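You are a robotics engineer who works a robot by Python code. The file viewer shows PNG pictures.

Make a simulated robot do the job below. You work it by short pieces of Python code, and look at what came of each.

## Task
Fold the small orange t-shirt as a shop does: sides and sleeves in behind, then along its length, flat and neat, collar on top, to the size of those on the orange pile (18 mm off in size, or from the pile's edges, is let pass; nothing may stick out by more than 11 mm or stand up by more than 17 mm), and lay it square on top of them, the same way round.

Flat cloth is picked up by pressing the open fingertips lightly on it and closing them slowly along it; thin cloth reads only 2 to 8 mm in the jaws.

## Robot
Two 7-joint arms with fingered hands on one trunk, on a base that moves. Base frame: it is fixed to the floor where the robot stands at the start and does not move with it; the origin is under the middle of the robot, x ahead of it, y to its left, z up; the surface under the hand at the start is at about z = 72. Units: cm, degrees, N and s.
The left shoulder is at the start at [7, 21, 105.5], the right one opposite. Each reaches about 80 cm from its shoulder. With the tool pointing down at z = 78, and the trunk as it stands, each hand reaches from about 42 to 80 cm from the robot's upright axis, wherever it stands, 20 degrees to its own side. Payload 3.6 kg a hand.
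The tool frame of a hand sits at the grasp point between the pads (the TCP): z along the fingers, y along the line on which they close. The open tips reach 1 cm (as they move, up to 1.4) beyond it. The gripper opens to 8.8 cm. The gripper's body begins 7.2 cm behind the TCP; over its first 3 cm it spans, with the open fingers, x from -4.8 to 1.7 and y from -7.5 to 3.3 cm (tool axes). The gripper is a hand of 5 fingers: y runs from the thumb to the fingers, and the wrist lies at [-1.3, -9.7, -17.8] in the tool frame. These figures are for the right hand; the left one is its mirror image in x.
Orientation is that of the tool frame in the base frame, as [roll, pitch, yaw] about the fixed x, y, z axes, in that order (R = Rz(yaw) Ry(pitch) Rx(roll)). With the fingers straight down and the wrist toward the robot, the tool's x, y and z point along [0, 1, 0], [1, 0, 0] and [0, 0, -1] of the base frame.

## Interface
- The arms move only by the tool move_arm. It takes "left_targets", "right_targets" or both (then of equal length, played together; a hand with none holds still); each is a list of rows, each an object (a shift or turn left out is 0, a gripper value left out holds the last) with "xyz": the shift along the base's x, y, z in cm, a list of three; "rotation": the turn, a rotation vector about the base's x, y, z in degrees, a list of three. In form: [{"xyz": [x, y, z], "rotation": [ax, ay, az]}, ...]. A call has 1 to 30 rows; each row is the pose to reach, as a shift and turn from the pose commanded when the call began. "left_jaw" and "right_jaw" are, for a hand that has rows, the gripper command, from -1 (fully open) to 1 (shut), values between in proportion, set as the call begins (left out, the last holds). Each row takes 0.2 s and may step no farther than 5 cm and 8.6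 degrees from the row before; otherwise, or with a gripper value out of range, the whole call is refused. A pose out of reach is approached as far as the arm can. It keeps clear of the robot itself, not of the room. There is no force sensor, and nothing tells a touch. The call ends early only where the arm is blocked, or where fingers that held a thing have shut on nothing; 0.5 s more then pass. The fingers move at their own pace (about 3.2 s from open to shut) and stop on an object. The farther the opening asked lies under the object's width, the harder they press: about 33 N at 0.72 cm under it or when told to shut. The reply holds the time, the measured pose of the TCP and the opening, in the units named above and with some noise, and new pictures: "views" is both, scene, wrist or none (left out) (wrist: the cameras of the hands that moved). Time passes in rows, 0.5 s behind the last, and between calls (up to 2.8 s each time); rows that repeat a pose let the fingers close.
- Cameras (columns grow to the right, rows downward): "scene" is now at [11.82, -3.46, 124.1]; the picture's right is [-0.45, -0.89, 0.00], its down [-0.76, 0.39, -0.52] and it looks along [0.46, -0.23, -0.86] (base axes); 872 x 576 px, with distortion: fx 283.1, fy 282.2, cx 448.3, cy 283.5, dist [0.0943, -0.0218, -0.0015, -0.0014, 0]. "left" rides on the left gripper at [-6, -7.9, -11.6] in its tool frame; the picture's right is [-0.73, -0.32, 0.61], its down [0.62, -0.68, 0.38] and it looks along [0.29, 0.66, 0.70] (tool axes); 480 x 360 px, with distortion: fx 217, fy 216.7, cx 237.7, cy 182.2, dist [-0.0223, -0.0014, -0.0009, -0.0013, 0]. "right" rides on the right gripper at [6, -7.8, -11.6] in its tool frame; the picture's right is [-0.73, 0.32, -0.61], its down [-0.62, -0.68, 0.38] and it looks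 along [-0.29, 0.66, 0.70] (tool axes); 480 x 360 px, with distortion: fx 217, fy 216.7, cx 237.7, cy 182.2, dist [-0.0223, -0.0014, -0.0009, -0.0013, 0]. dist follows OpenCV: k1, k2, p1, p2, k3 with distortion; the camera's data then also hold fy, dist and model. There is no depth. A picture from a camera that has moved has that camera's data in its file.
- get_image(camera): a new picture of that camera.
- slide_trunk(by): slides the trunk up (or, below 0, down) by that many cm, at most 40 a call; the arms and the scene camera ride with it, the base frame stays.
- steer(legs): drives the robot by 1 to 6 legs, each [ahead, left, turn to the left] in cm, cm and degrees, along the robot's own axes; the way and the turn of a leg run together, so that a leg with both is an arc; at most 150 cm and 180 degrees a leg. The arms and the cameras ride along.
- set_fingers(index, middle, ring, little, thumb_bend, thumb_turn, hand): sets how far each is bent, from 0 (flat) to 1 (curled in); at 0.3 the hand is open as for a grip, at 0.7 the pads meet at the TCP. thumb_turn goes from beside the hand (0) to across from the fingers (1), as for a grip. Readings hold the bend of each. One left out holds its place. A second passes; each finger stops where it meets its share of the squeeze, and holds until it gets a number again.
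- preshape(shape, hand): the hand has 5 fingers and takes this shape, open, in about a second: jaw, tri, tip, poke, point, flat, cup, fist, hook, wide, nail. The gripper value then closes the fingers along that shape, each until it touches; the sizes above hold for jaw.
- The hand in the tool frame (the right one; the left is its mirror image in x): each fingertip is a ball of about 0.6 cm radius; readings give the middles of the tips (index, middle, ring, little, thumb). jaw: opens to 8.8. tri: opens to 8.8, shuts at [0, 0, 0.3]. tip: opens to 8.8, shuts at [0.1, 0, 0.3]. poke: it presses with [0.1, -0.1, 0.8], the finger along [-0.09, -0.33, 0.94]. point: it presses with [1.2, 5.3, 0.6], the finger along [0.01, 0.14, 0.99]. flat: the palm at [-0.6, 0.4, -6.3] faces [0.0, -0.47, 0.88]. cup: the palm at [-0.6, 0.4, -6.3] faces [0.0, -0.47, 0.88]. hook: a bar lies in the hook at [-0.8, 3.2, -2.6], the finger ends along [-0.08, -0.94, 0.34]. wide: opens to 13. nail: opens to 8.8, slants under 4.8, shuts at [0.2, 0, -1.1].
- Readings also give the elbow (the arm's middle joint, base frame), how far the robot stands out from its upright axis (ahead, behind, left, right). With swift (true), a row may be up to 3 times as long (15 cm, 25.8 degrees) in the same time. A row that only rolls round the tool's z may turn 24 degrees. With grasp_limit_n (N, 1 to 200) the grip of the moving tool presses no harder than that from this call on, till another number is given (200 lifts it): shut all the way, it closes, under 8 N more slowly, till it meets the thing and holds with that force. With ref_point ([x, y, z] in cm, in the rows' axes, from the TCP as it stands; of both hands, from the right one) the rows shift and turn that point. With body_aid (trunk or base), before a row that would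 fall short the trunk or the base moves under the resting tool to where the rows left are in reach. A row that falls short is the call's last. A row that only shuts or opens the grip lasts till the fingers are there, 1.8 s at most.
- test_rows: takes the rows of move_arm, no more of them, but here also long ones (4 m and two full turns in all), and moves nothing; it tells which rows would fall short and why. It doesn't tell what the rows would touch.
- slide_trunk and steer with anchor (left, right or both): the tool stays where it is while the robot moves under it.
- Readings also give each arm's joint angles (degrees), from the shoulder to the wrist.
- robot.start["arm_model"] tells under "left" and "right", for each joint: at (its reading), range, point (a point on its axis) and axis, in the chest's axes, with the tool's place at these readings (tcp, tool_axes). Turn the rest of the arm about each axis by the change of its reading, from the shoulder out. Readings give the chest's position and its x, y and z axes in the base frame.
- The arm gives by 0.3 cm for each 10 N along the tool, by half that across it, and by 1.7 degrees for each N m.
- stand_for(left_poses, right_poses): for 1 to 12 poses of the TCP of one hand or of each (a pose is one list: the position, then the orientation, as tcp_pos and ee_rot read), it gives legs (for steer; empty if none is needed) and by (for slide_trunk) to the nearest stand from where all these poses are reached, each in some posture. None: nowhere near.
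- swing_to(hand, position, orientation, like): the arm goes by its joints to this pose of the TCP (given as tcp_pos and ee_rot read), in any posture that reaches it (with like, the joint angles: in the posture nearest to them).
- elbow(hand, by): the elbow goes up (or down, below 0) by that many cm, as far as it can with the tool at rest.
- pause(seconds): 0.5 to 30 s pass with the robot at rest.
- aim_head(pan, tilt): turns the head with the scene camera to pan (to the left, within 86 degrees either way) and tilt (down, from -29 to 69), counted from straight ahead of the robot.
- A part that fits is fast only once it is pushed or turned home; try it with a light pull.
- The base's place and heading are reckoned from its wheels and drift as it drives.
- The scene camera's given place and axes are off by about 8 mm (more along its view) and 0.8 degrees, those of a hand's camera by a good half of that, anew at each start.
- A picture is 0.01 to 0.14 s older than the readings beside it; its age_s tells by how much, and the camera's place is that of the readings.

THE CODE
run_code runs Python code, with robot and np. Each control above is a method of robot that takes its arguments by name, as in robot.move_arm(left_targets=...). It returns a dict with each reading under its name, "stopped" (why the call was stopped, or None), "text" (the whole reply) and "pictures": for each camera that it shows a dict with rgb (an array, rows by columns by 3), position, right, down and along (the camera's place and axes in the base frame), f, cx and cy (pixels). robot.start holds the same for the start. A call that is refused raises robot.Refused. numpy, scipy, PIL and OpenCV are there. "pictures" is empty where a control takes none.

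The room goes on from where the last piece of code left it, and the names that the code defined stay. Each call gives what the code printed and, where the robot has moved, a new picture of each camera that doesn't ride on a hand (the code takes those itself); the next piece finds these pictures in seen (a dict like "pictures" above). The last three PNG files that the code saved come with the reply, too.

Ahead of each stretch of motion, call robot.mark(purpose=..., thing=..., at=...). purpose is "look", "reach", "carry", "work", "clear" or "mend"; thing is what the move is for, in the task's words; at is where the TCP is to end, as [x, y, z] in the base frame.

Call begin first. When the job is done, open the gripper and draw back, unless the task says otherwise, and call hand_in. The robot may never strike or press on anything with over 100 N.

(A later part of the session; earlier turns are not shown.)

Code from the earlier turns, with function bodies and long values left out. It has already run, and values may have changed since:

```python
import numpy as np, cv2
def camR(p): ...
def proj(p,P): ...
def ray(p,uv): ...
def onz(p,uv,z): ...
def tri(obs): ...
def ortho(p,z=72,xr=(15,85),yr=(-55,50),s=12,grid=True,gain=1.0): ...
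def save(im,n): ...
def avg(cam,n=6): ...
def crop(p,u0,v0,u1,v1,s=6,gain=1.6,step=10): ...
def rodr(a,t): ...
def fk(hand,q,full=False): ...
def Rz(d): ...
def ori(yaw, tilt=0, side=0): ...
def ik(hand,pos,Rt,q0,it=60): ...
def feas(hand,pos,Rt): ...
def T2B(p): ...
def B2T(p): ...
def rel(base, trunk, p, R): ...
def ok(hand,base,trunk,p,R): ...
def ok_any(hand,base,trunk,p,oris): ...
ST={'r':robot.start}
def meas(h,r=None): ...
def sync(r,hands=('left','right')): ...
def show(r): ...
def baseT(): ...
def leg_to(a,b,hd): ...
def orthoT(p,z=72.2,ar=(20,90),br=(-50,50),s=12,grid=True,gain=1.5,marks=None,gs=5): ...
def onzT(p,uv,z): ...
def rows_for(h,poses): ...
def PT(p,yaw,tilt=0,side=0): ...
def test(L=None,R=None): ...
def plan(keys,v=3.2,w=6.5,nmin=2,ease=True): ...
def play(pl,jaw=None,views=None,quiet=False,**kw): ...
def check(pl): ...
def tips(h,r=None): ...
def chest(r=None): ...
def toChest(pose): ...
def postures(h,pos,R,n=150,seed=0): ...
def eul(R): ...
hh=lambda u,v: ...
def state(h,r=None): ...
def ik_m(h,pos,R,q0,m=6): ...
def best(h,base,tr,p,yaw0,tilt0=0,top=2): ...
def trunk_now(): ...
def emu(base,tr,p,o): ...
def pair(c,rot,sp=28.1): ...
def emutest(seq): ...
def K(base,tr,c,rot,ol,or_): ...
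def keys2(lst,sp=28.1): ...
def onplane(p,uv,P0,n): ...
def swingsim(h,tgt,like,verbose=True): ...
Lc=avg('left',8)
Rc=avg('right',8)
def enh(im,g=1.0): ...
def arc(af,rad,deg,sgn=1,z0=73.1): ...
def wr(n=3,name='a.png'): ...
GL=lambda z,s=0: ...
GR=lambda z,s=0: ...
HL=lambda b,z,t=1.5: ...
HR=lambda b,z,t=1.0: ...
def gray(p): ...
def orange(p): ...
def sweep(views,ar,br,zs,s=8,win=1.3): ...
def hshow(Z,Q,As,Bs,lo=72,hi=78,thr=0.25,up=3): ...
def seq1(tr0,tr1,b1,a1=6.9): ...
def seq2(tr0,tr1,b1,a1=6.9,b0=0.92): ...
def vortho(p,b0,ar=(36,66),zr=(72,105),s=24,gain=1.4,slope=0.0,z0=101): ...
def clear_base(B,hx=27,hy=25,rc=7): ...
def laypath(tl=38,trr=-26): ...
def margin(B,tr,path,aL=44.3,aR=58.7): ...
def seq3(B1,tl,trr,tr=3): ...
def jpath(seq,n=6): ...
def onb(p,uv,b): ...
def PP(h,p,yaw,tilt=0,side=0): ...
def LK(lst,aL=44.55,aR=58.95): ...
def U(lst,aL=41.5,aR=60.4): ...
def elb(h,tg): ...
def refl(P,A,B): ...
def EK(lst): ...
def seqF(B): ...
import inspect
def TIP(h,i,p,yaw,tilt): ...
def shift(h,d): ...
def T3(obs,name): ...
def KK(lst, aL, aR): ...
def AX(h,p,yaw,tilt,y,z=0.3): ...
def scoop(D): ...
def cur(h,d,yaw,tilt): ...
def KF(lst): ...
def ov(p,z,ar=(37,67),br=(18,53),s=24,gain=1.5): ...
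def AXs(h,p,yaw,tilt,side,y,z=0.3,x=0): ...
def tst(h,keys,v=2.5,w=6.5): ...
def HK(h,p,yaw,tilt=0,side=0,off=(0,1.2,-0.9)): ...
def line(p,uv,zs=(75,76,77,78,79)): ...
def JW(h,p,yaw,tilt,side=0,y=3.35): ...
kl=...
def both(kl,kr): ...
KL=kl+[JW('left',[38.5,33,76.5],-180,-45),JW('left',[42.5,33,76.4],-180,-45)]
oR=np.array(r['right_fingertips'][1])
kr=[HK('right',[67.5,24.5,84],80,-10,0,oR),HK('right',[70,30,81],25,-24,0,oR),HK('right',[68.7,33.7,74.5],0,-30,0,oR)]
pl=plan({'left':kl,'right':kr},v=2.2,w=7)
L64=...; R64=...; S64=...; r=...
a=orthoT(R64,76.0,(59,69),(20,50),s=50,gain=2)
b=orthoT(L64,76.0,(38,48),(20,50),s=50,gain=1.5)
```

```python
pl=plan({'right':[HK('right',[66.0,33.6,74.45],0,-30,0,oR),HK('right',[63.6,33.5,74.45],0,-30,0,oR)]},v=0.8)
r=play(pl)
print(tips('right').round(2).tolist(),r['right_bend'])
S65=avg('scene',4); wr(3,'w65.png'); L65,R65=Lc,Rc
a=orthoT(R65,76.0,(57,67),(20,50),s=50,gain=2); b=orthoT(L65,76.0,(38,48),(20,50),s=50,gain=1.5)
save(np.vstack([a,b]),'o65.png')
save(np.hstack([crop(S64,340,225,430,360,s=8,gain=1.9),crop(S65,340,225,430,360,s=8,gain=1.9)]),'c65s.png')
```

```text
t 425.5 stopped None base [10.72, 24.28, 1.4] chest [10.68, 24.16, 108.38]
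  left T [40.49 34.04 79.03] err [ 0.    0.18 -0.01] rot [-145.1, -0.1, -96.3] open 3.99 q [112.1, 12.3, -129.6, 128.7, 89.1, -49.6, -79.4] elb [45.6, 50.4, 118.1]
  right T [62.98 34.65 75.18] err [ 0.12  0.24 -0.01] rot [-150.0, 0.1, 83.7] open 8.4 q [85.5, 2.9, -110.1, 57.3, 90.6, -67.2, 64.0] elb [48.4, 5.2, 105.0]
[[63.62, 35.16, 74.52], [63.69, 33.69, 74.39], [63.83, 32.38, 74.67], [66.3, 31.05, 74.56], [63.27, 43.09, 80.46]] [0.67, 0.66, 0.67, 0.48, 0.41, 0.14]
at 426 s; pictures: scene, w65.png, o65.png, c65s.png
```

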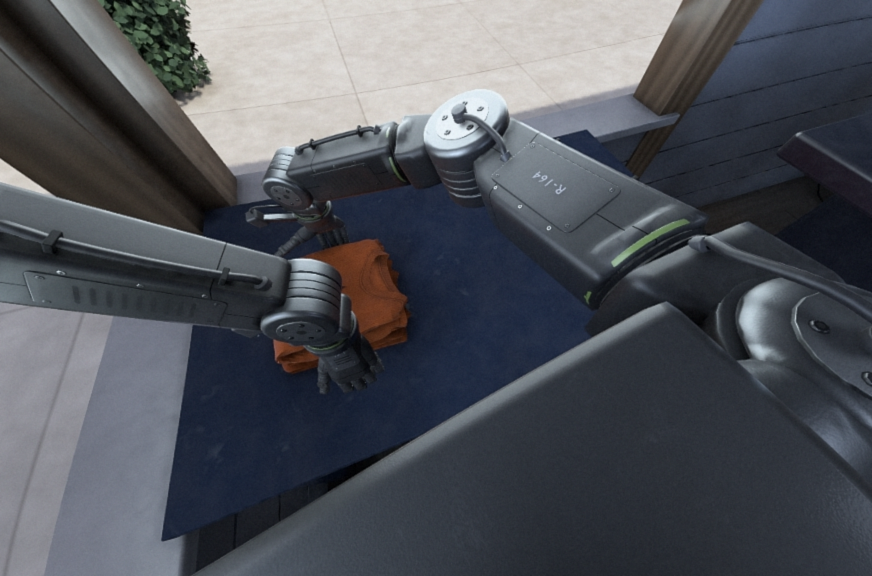

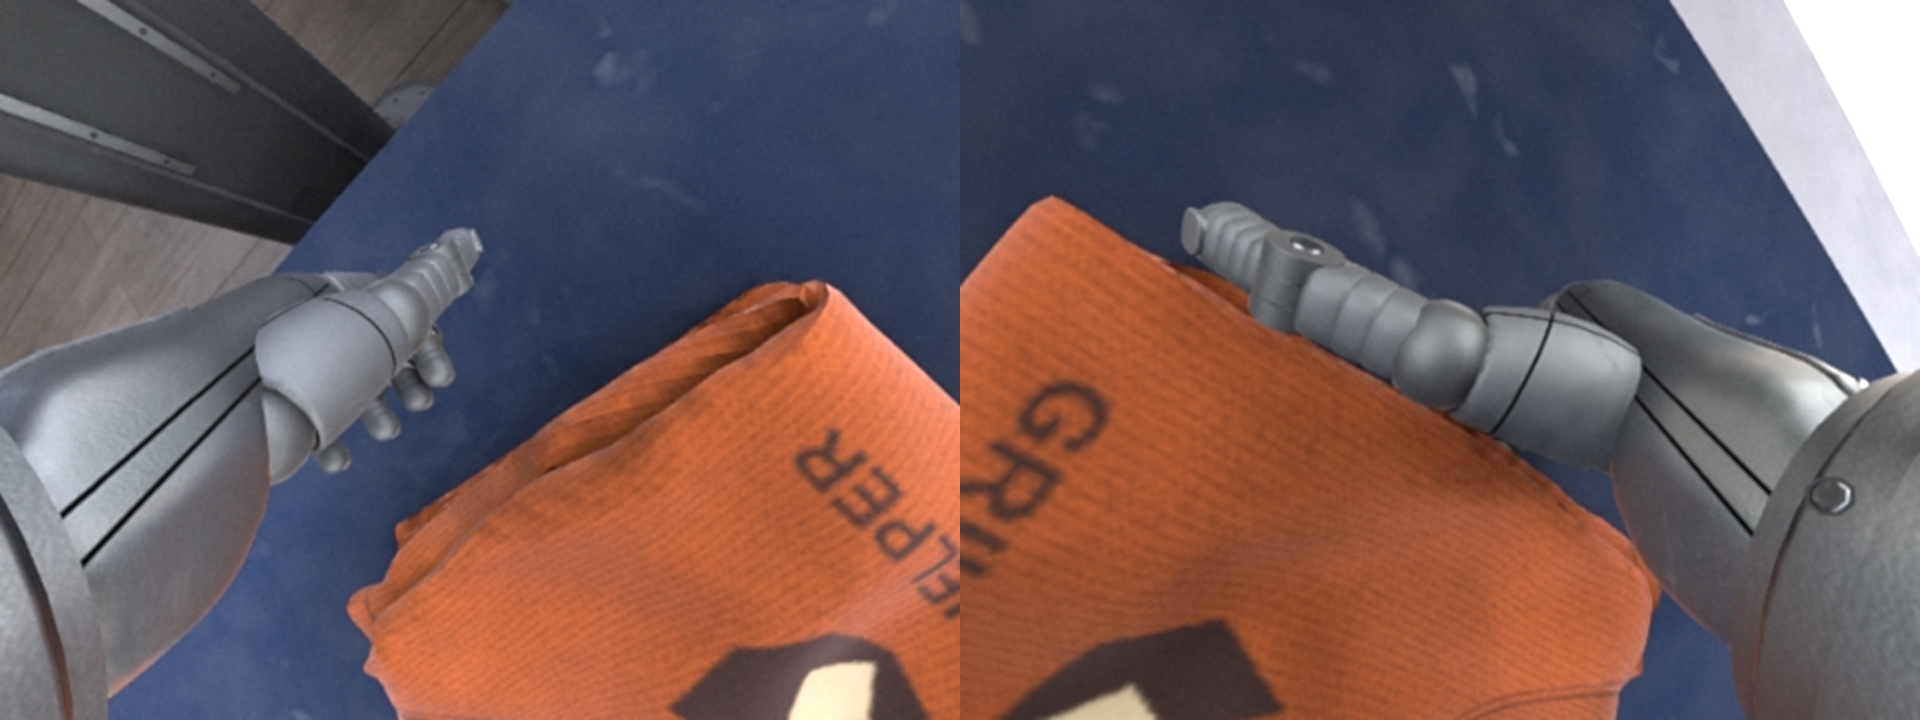

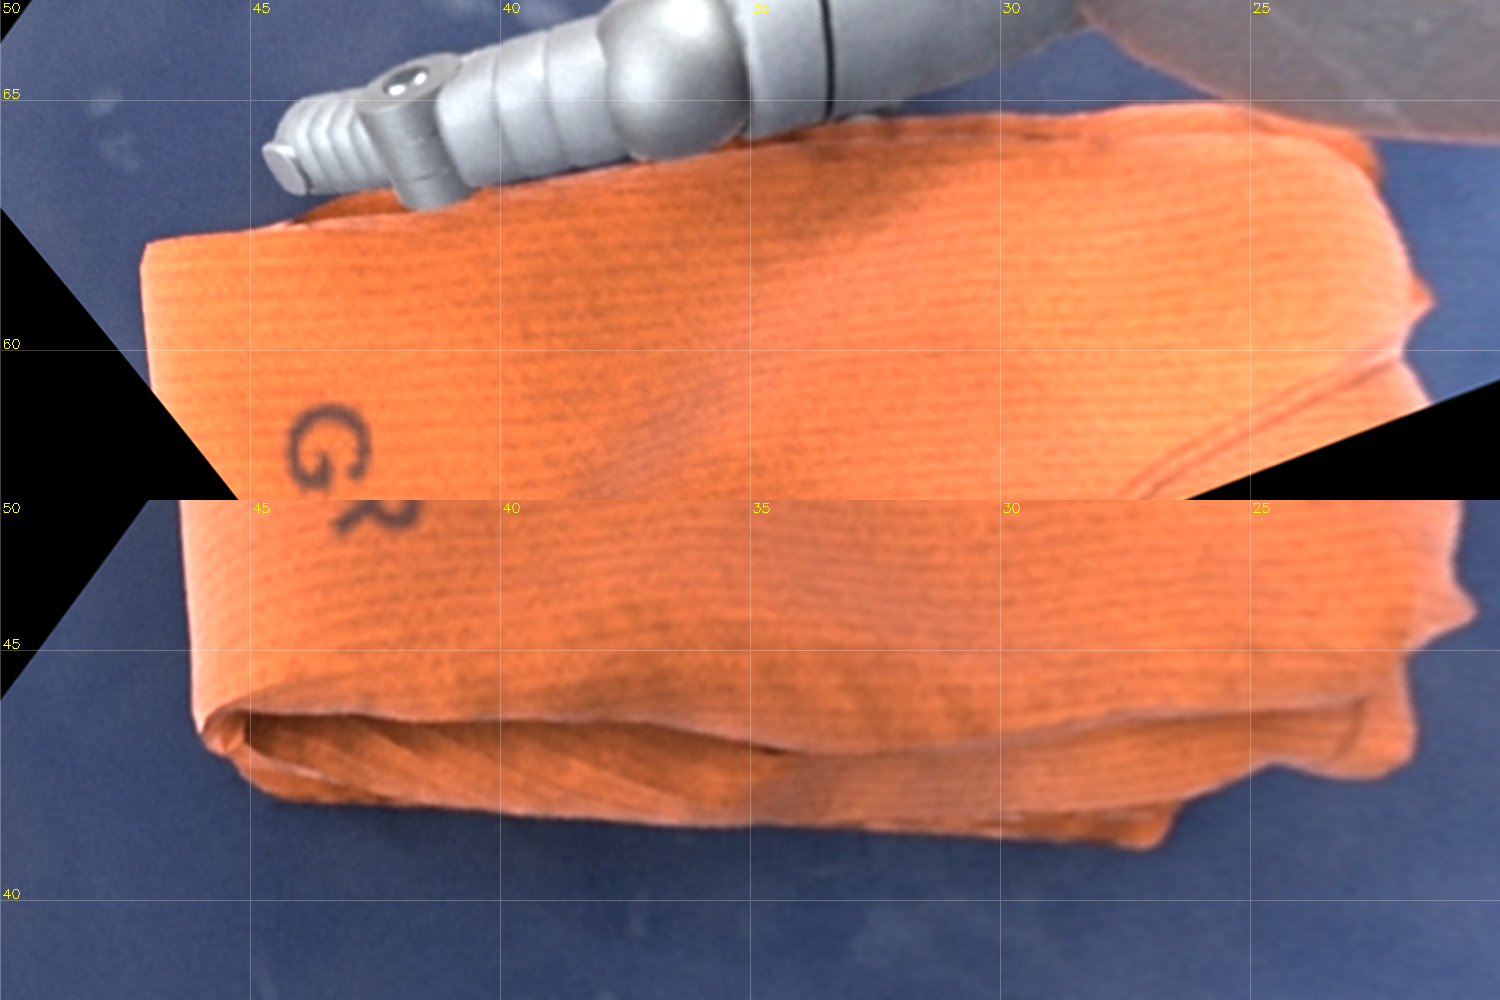

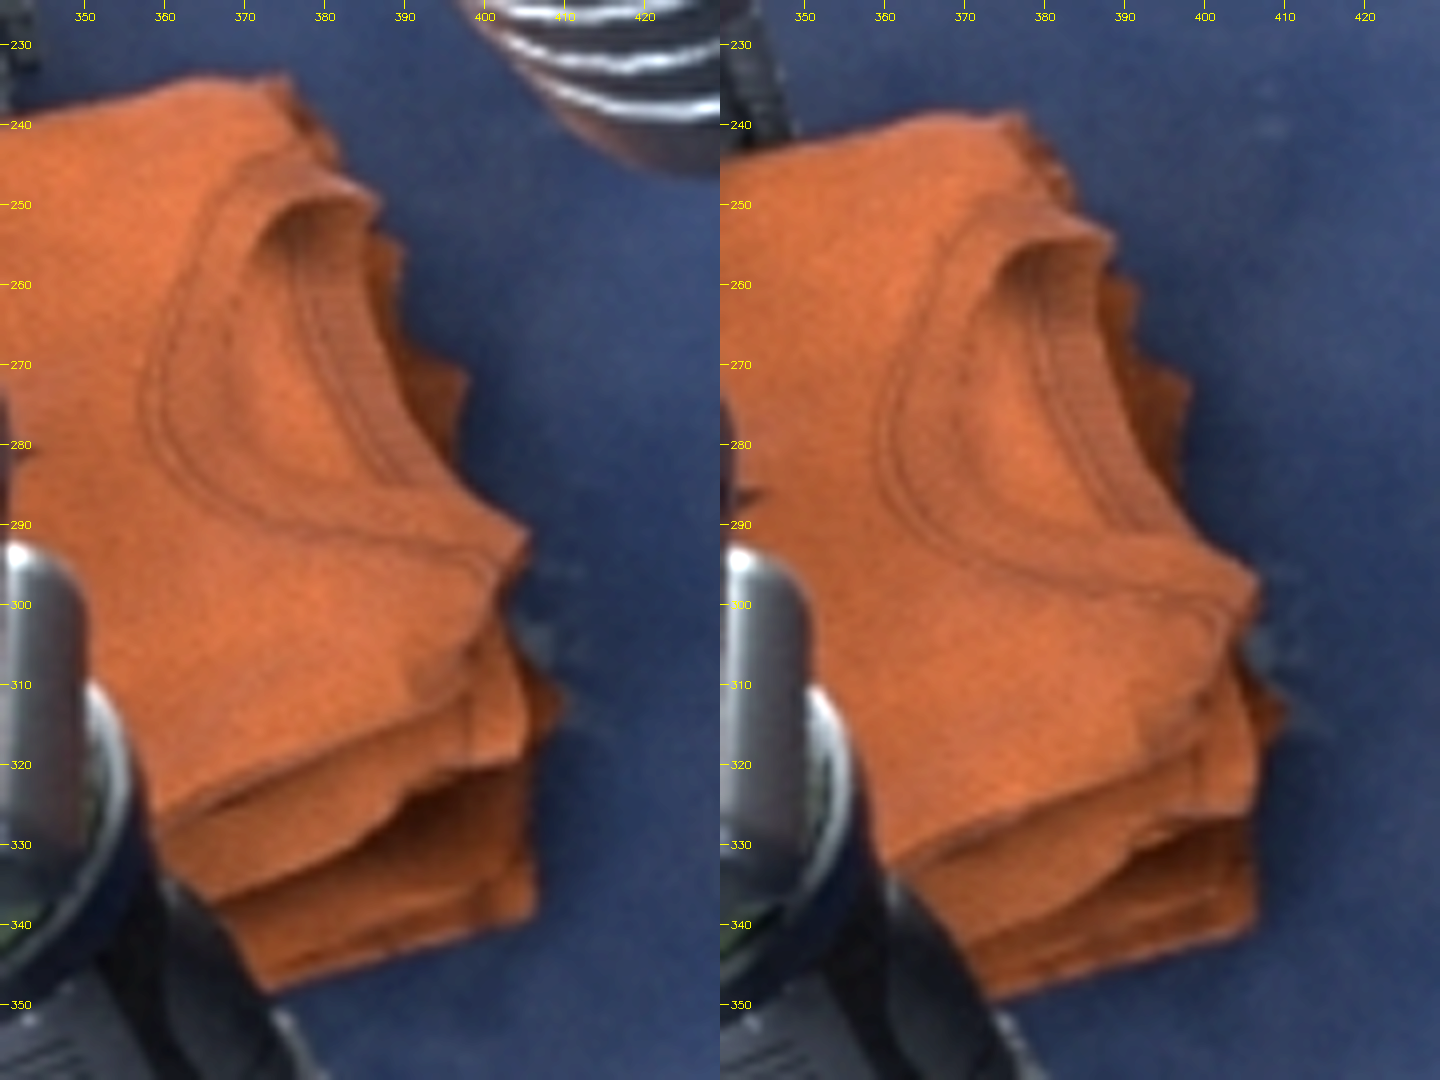

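```python
pl=plan({'right':[HK('right',[62.1,33.5,74.45],0,-30,0,oR)]},v=0.7)
r=play(pl,quiet=True); print(tips('right').round(2).tolist())
robot.mark(purpose='reach',thing='side folds of the small orange t-shirt',at=list(T2B([39.5,32.5,76.7])))
r=robot.set_fingers(index=0.67,middle=0.67,ring=0.67,little=0.5,hand='left'); ST['r']=r
print(r['left_fingertips'],r['left_bend'])
oL=np.array([0.9,0.98,0.28])
keys={'left':[HK('left',[37.6,32,77.2],-180,-35,0,oL),HK('left',[38.2,31.6,76.1],-180,-35,0,oL)],
      'right':[HK('right',[64.7,33,74.8],0,-30,0,oR),HK('right',[65.0,31.4,76.1],0,-30,0,oR)]}
pl=plan(keys,v=1.3)
if check(pl):
    r=play(pl)
    for h in ('left','right'): print(h,tips(h).round(2).tolist(),r[h+'_bend'])
    S66=avg('scene',4); wr(3,'w66.png'); L66,R66=Lc,Rc
    a=orthoT(R66,76.0,(57,67),(20,50),s=50,gain=2); b=orthoT(L66,76.0,(37,47),(20,50),s=50,gain=1.5)
    save(np.vstack([a,b]),'o66.png')
```

```text
[[62.07, 35.11, 74.52], [62.22, 33.62, 74.37], [62.28, 32.33, 74.67], [64.67, 30.95, 74.43], [61.73, 43.04, 80.46]]
[[-0.56, 1.68, -0.84], [0.98, 1.93, -0.34], [2.39, 1.58, -0.83], [3.81, 1.04, -2.1], [-4.1, 4.13, -3.5]] [0.7, 0.63, 0.68, 0.72, 0.76, 0.13]
6 rows: ['every row is in reach']
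t 430.5 stopped None base [10.72, 24.28, 1.4] chest [10.69, 24.15, 108.33]
  left T [38.89 32.73 76.89] err [ 0.08  0.22 -0.  ] rot [-145.1, -0.1, -96.3] open 4.65 q [103.4, 12.3, -125.9, 128.8, 81.5, -55.7, -73.4] elb [46.8, 50.3, 113.7]
  right T [64.34 32.52 76.83] err [ 0.08  0.21 -0.01] rot [-150.0, 0.1, 83.7] open 8.4 q [87.1, 6.2, -108.9, 58.6, 91.1, -68.6, 61.6] elb [48.5, 3.4, 105.8]
left [[38.54, 33.17, 77.39], [38.32, 31.85, 76.12], [38.16, 30.49, 76.56], [36.91, 28.96, 77.28], [33.5, 36.83, 77.39]] [0.75, 0.68, 0.7, 0.67, 0.76, 0.13]
right [[64.98, 33.03, 76.17], [65.07, 31.56, 76.17], [65.19, 30.25, 76.32], [67.57, 28.87, 76.08], [64.64, 40.96, 82.11]] [0.67, 0.67, 0.67, 0.48, 0.41, 0.14]
at 430 s; pictures: scene, w66.png, o66.png
```

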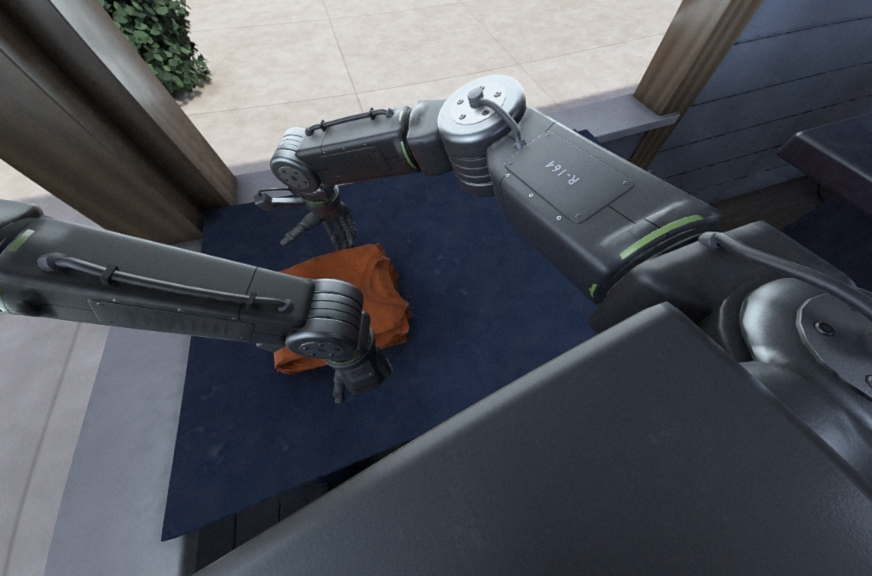

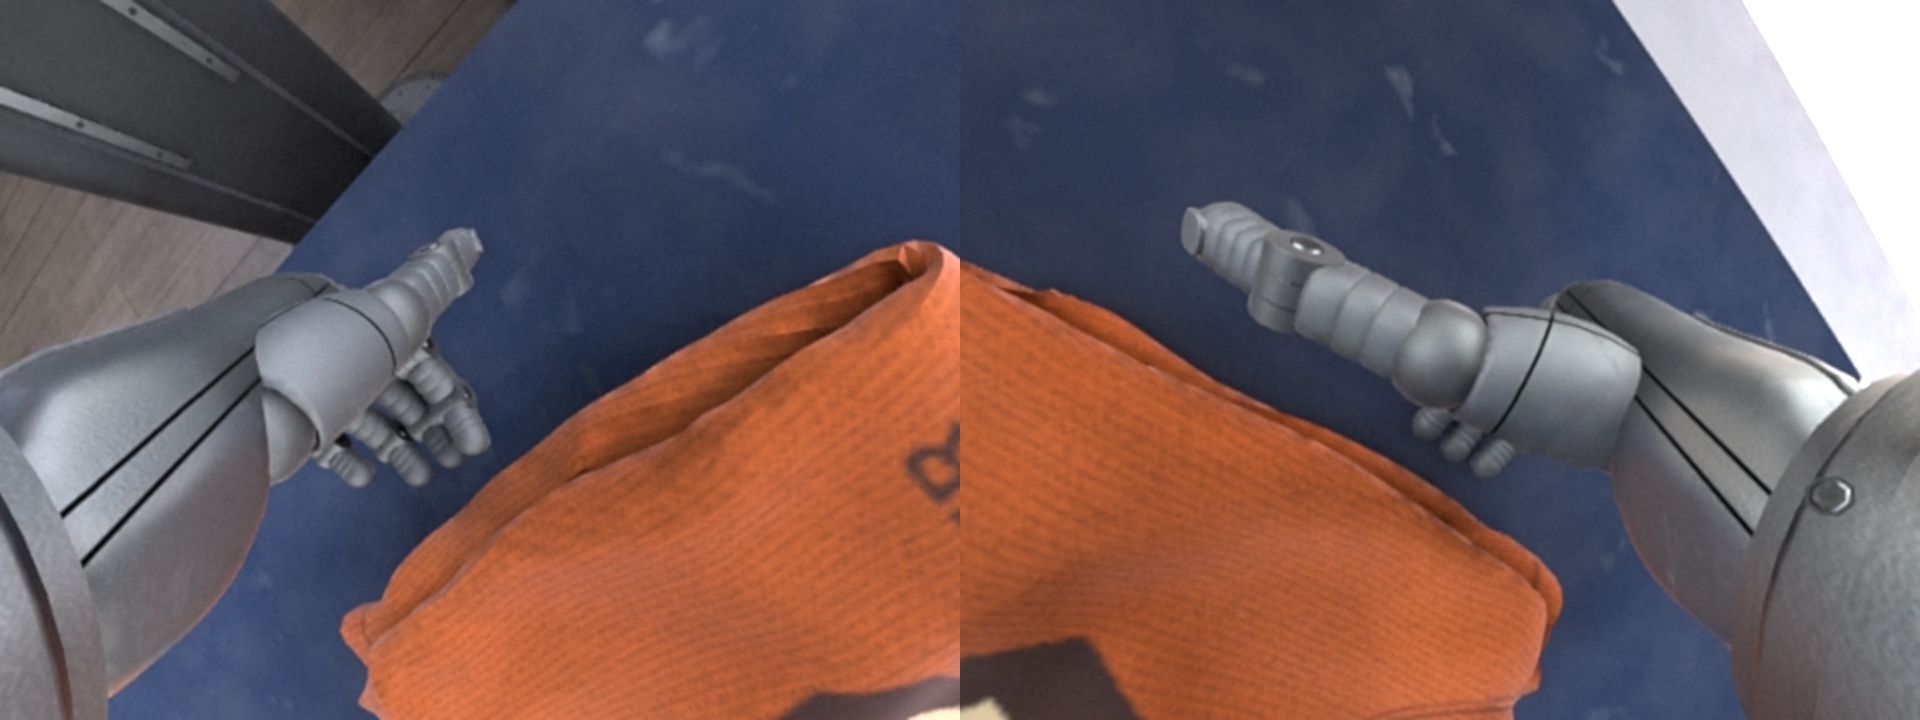

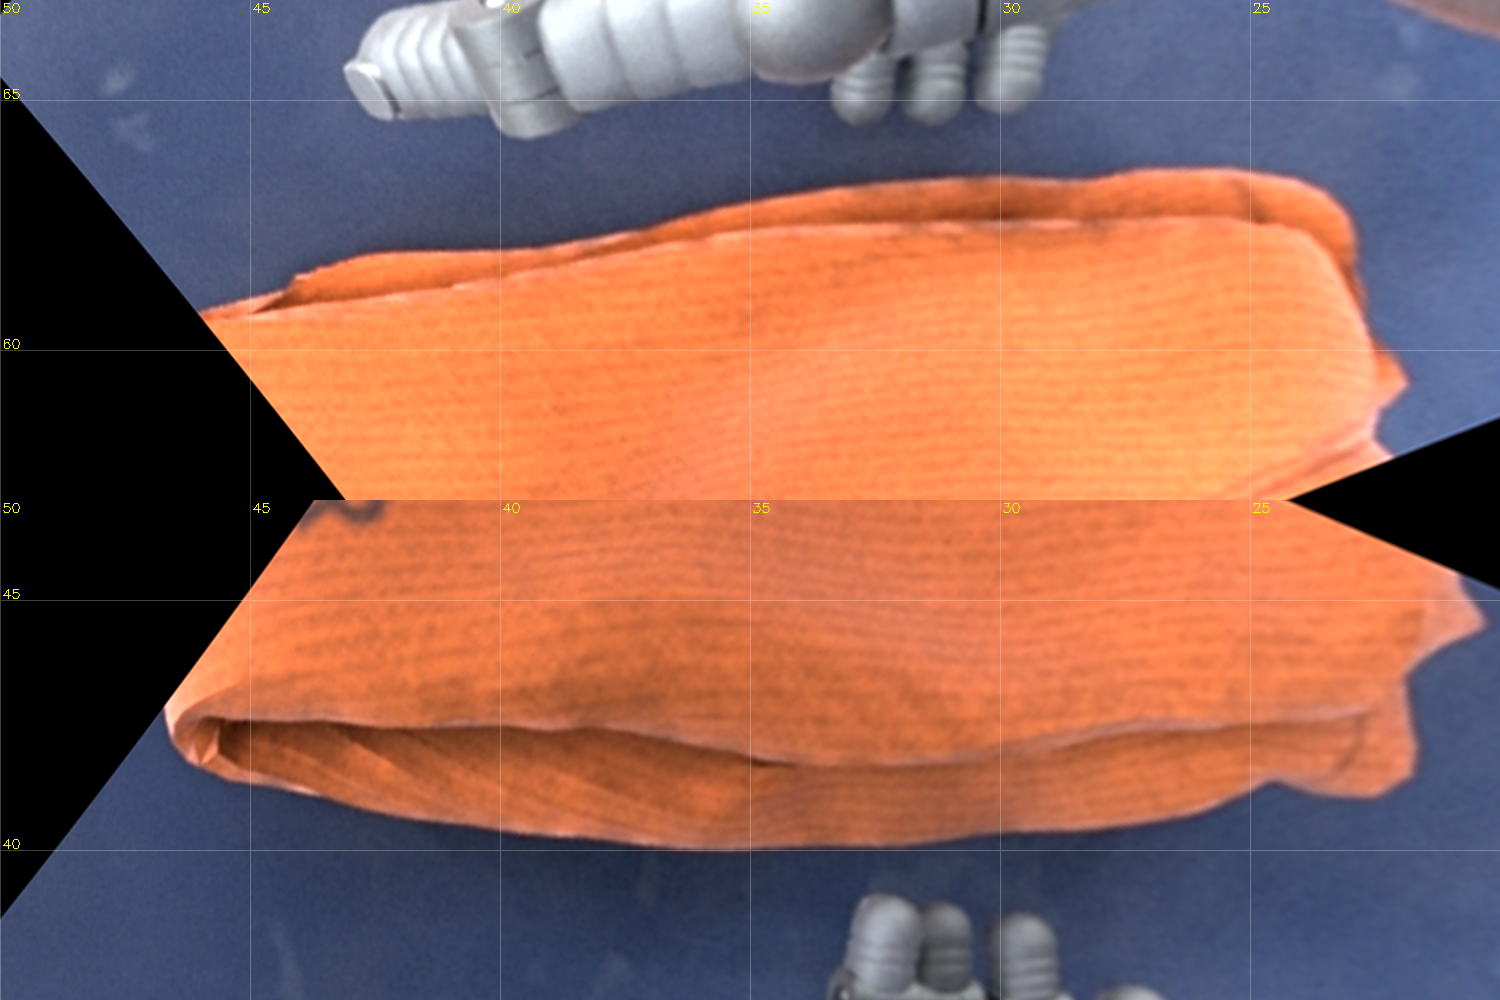

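```python
robot.mark(purpose='work',thing='side folds of the small orange t-shirt',at=list(T2B([42.8,32.7,76.8])))
keys={'left':[HK('left',[42.1,31.6,76.05],-180,-35,0,oL)],'right':[HK('right',[61.4,31.4,76.05],0,-30,0,oR)]}
pl=plan(keys,v=0.55)
if check(pl):
    r=play(pl)
    for h in ('left','right'): print(h,tips(h).round(2).tolist(),r[h+'_bend'])
    S67=avg('scene',4); wr(3,'w67.png'); L67,R67=Lc,Rc
    a=orthoT(R67,76.0,(55,65),(20,50),s=50,gain=2); b=orthoT(L67,76.0,(38,48),(20,50),s=50,gain=1.5)
    save(np.vstack([a,b]),'o67.png')
    save(crop(S67,250,220,430,400,s=6,gain=1.9),'c67s.png')
```

```text
10 rows: ['every row is in reach']
t 433.1 stopped None base [10.71, 24.28, 1.4] chest [10.4, 24.15, 108.38]
  left T [41.94 32.71 77.19] err [-0.77  0.3   0.35] rot [-145.8, 0.0, -96.4] open 4.63 q [103.2, 13.5, -124.9, 122.4, 87.3, -56.1, -82.9] elb [46.7, 50.9, 113.7]
  right T [61.2  32.47 77.22] err [0.53 0.11 0.43] rot [-150.8, 0.1, 83.8] open 8.48 q [89.7, 9.4, -111.3, 70.3, 89.3, -67.1, 70.2] elb [48.6, 1.6, 107.2]
left [[41.47, 33.17, 76.75], [41.14, 31.71, 76.1], [41.14, 30.38, 76.62], [39.29, 28.66, 76.74], [36.57, 36.82, 77.76]] [0.71, 0.63, 0.67, 0.55, 0.76, 0.13]
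right [[61.99, 32.95, 76.3], [62.33, 31.48, 76.11], [62.16, 30.05, 76.76], [64.45, 28.83, 76.51], [61.4, 40.91, 82.5]] [0.65, 0.6, 0.66, 0.48, 0.41, 0.14]
at 433 s; pictures: scene, w67.png, o67.png, c67s.png
```

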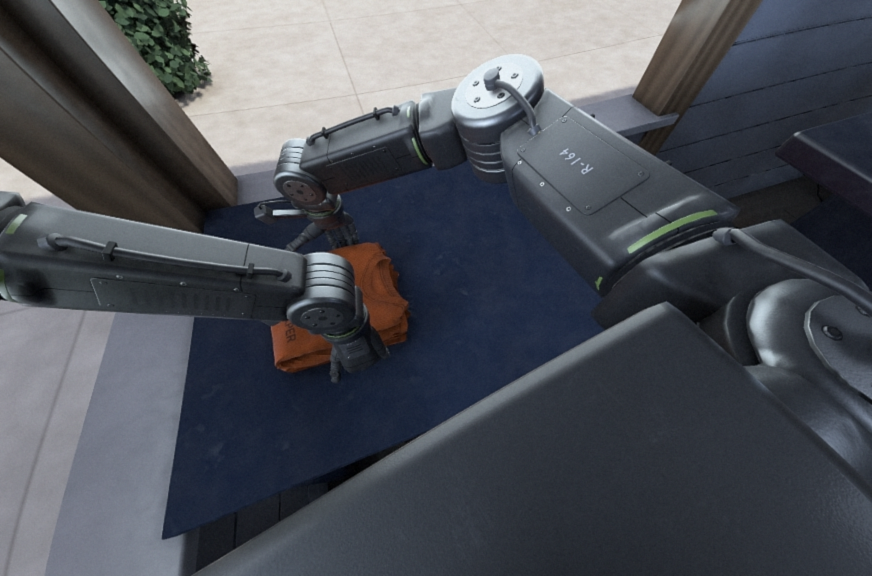

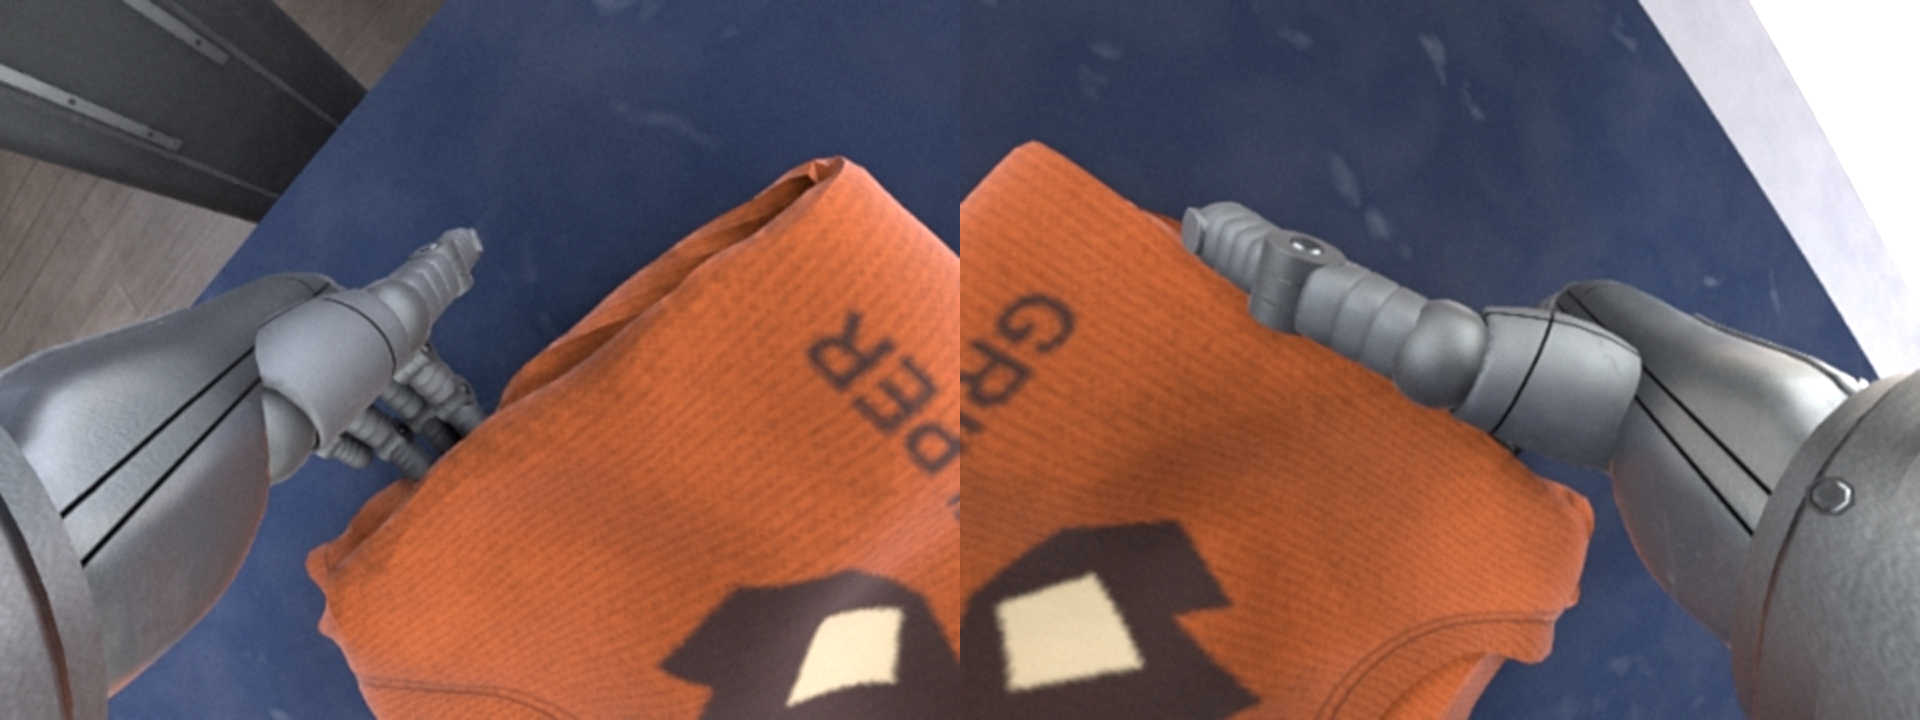

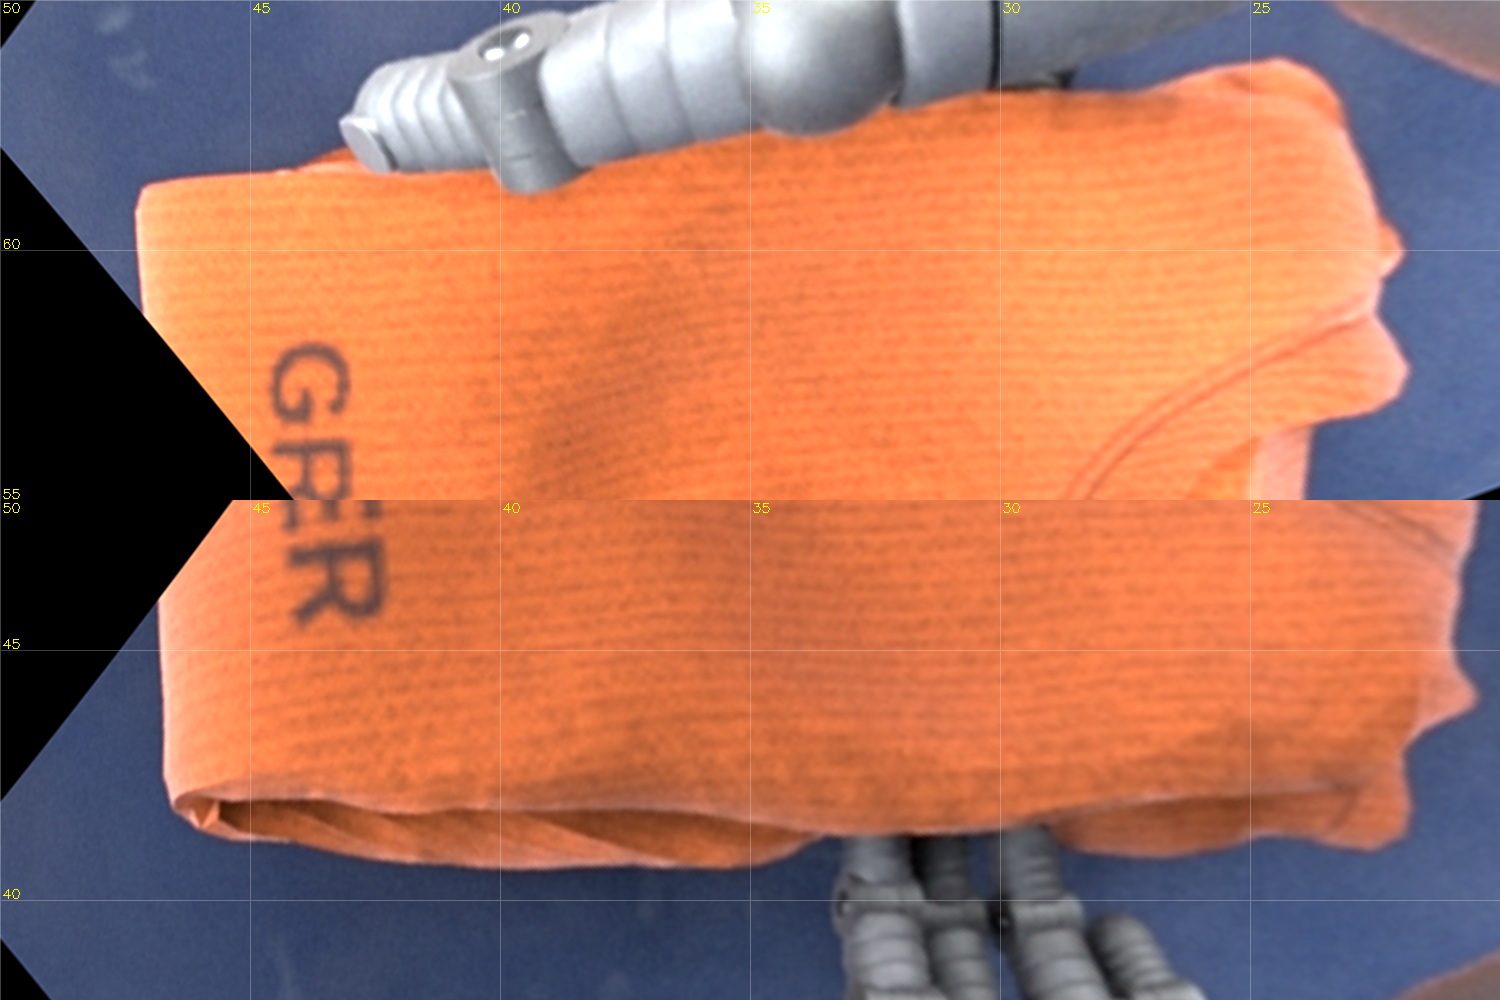

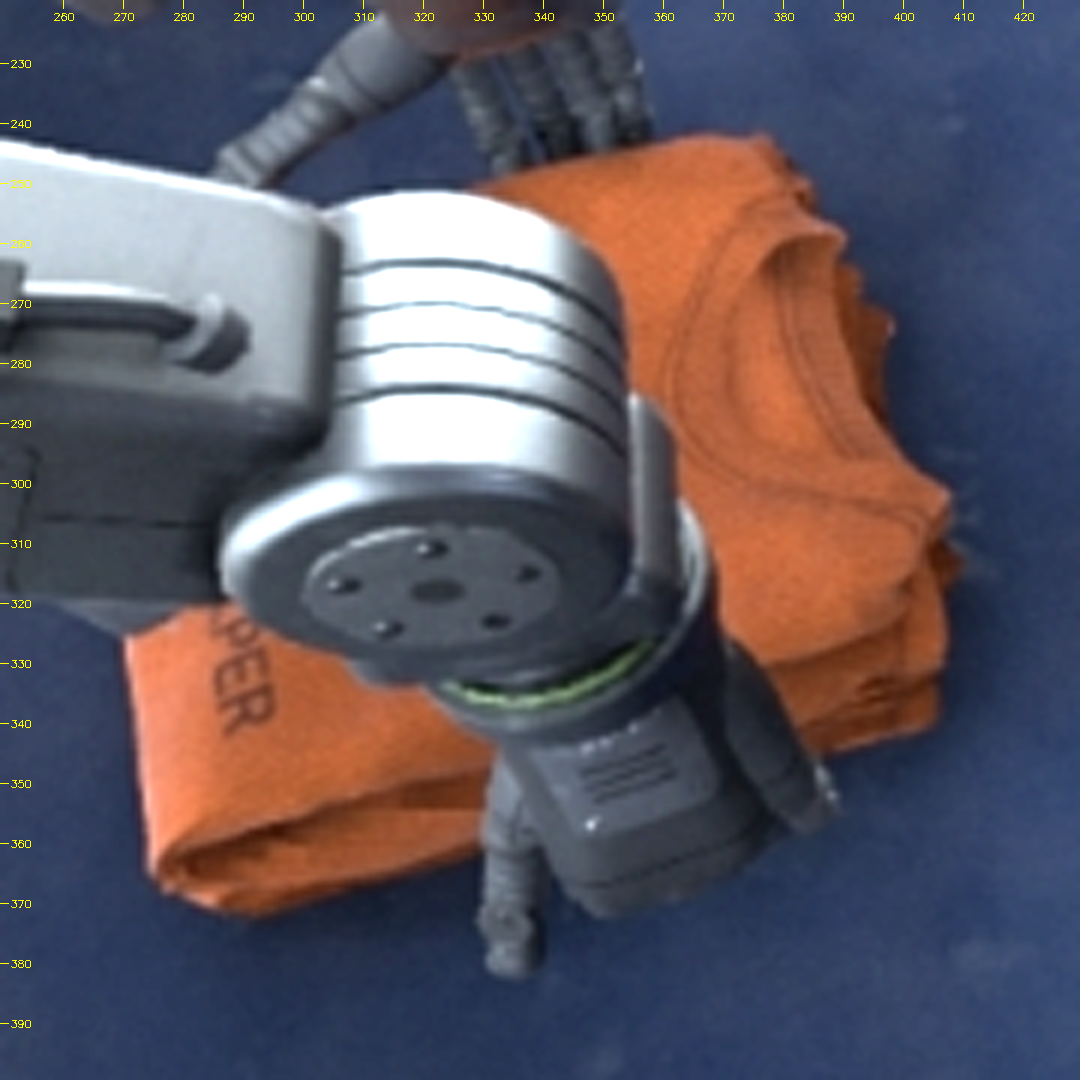

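```python
keys={'left':[HK('left',[40.7,31.6,76.2],-180,-35,0,oL),HK('left',[40.9,31.6,76.85],-180,-35,0,oL),HK('left',[42.6,31.6,76.85],-180,-35,0,oL)],
      'right':[HK('right',[62.7,31.4,76.2],0,-30,0,oR),HK('right',[62.5,31.4,76.85],0,-30,0,oR),HK('right',[60.9,31.4,76.85],0,-30,0,oR)]}
pl=plan(keys,v=0.5)
r=play(pl)
for h in ('left','right'): print(h,tips(h).round(2).tolist(),r[h+'_bend'])
S68=avg('scene',4); wr(3,'w68.png'); L68,R68=Lc,Rc
a=orthoT(R68,76.5,(55,65),(20,50),s=50,gain=2); b=orthoT(L68,76.5,(38,48),(20,50),s=50,gain=1.5)
save(np.vstack([a,b]),'o68.png')
save(crop(S68,250,220,430,400,s=6,gain=1.9),'c68s.png')
```

```text
t 435.6 stopped None base [10.72, 24.28, 1.4] chest [10.66, 24.14, 108.37]
  left T [43.23 32.71 77.67] err [0.01 0.21 0.03] rot [-145.2, -0.1, -96.4] open 4.71 q [103.6, 14.0, -124.1, 121.2, 88.1, -56.8, -84.6] elb [46.6, 51.1, 113.9]
  right T [60.24 32.49 77.6 ] err [0.08 0.18 0.01] rot [-150.1, 0.1, 83.7] open 8.39 q [90.3, 10.5, -110.6, 73.7, 88.9, -68.1, 72.3] elb [48.5, 1.1, 107.5]
left [[42.78, 33.16, 76.94], [42.7, 31.78, 76.91], [42.43, 30.38, 77.1], [40.59, 28.67, 77.2], [37.85, 36.82, 78.18]] [0.69, 0.67, 0.67, 0.55, 0.76, 0.13]
right [[60.79, 32.98, 76.88], [60.93, 31.55, 76.97], [61.1, 30.12, 77.07], [63.47, 28.84, 76.85], [60.52, 40.93, 82.88]] [0.67, 0.67, 0.67, 0.48, 0.41, 0.14]
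at 436 s; pictures: scene, w68.png, o68.png, c68s.png
```

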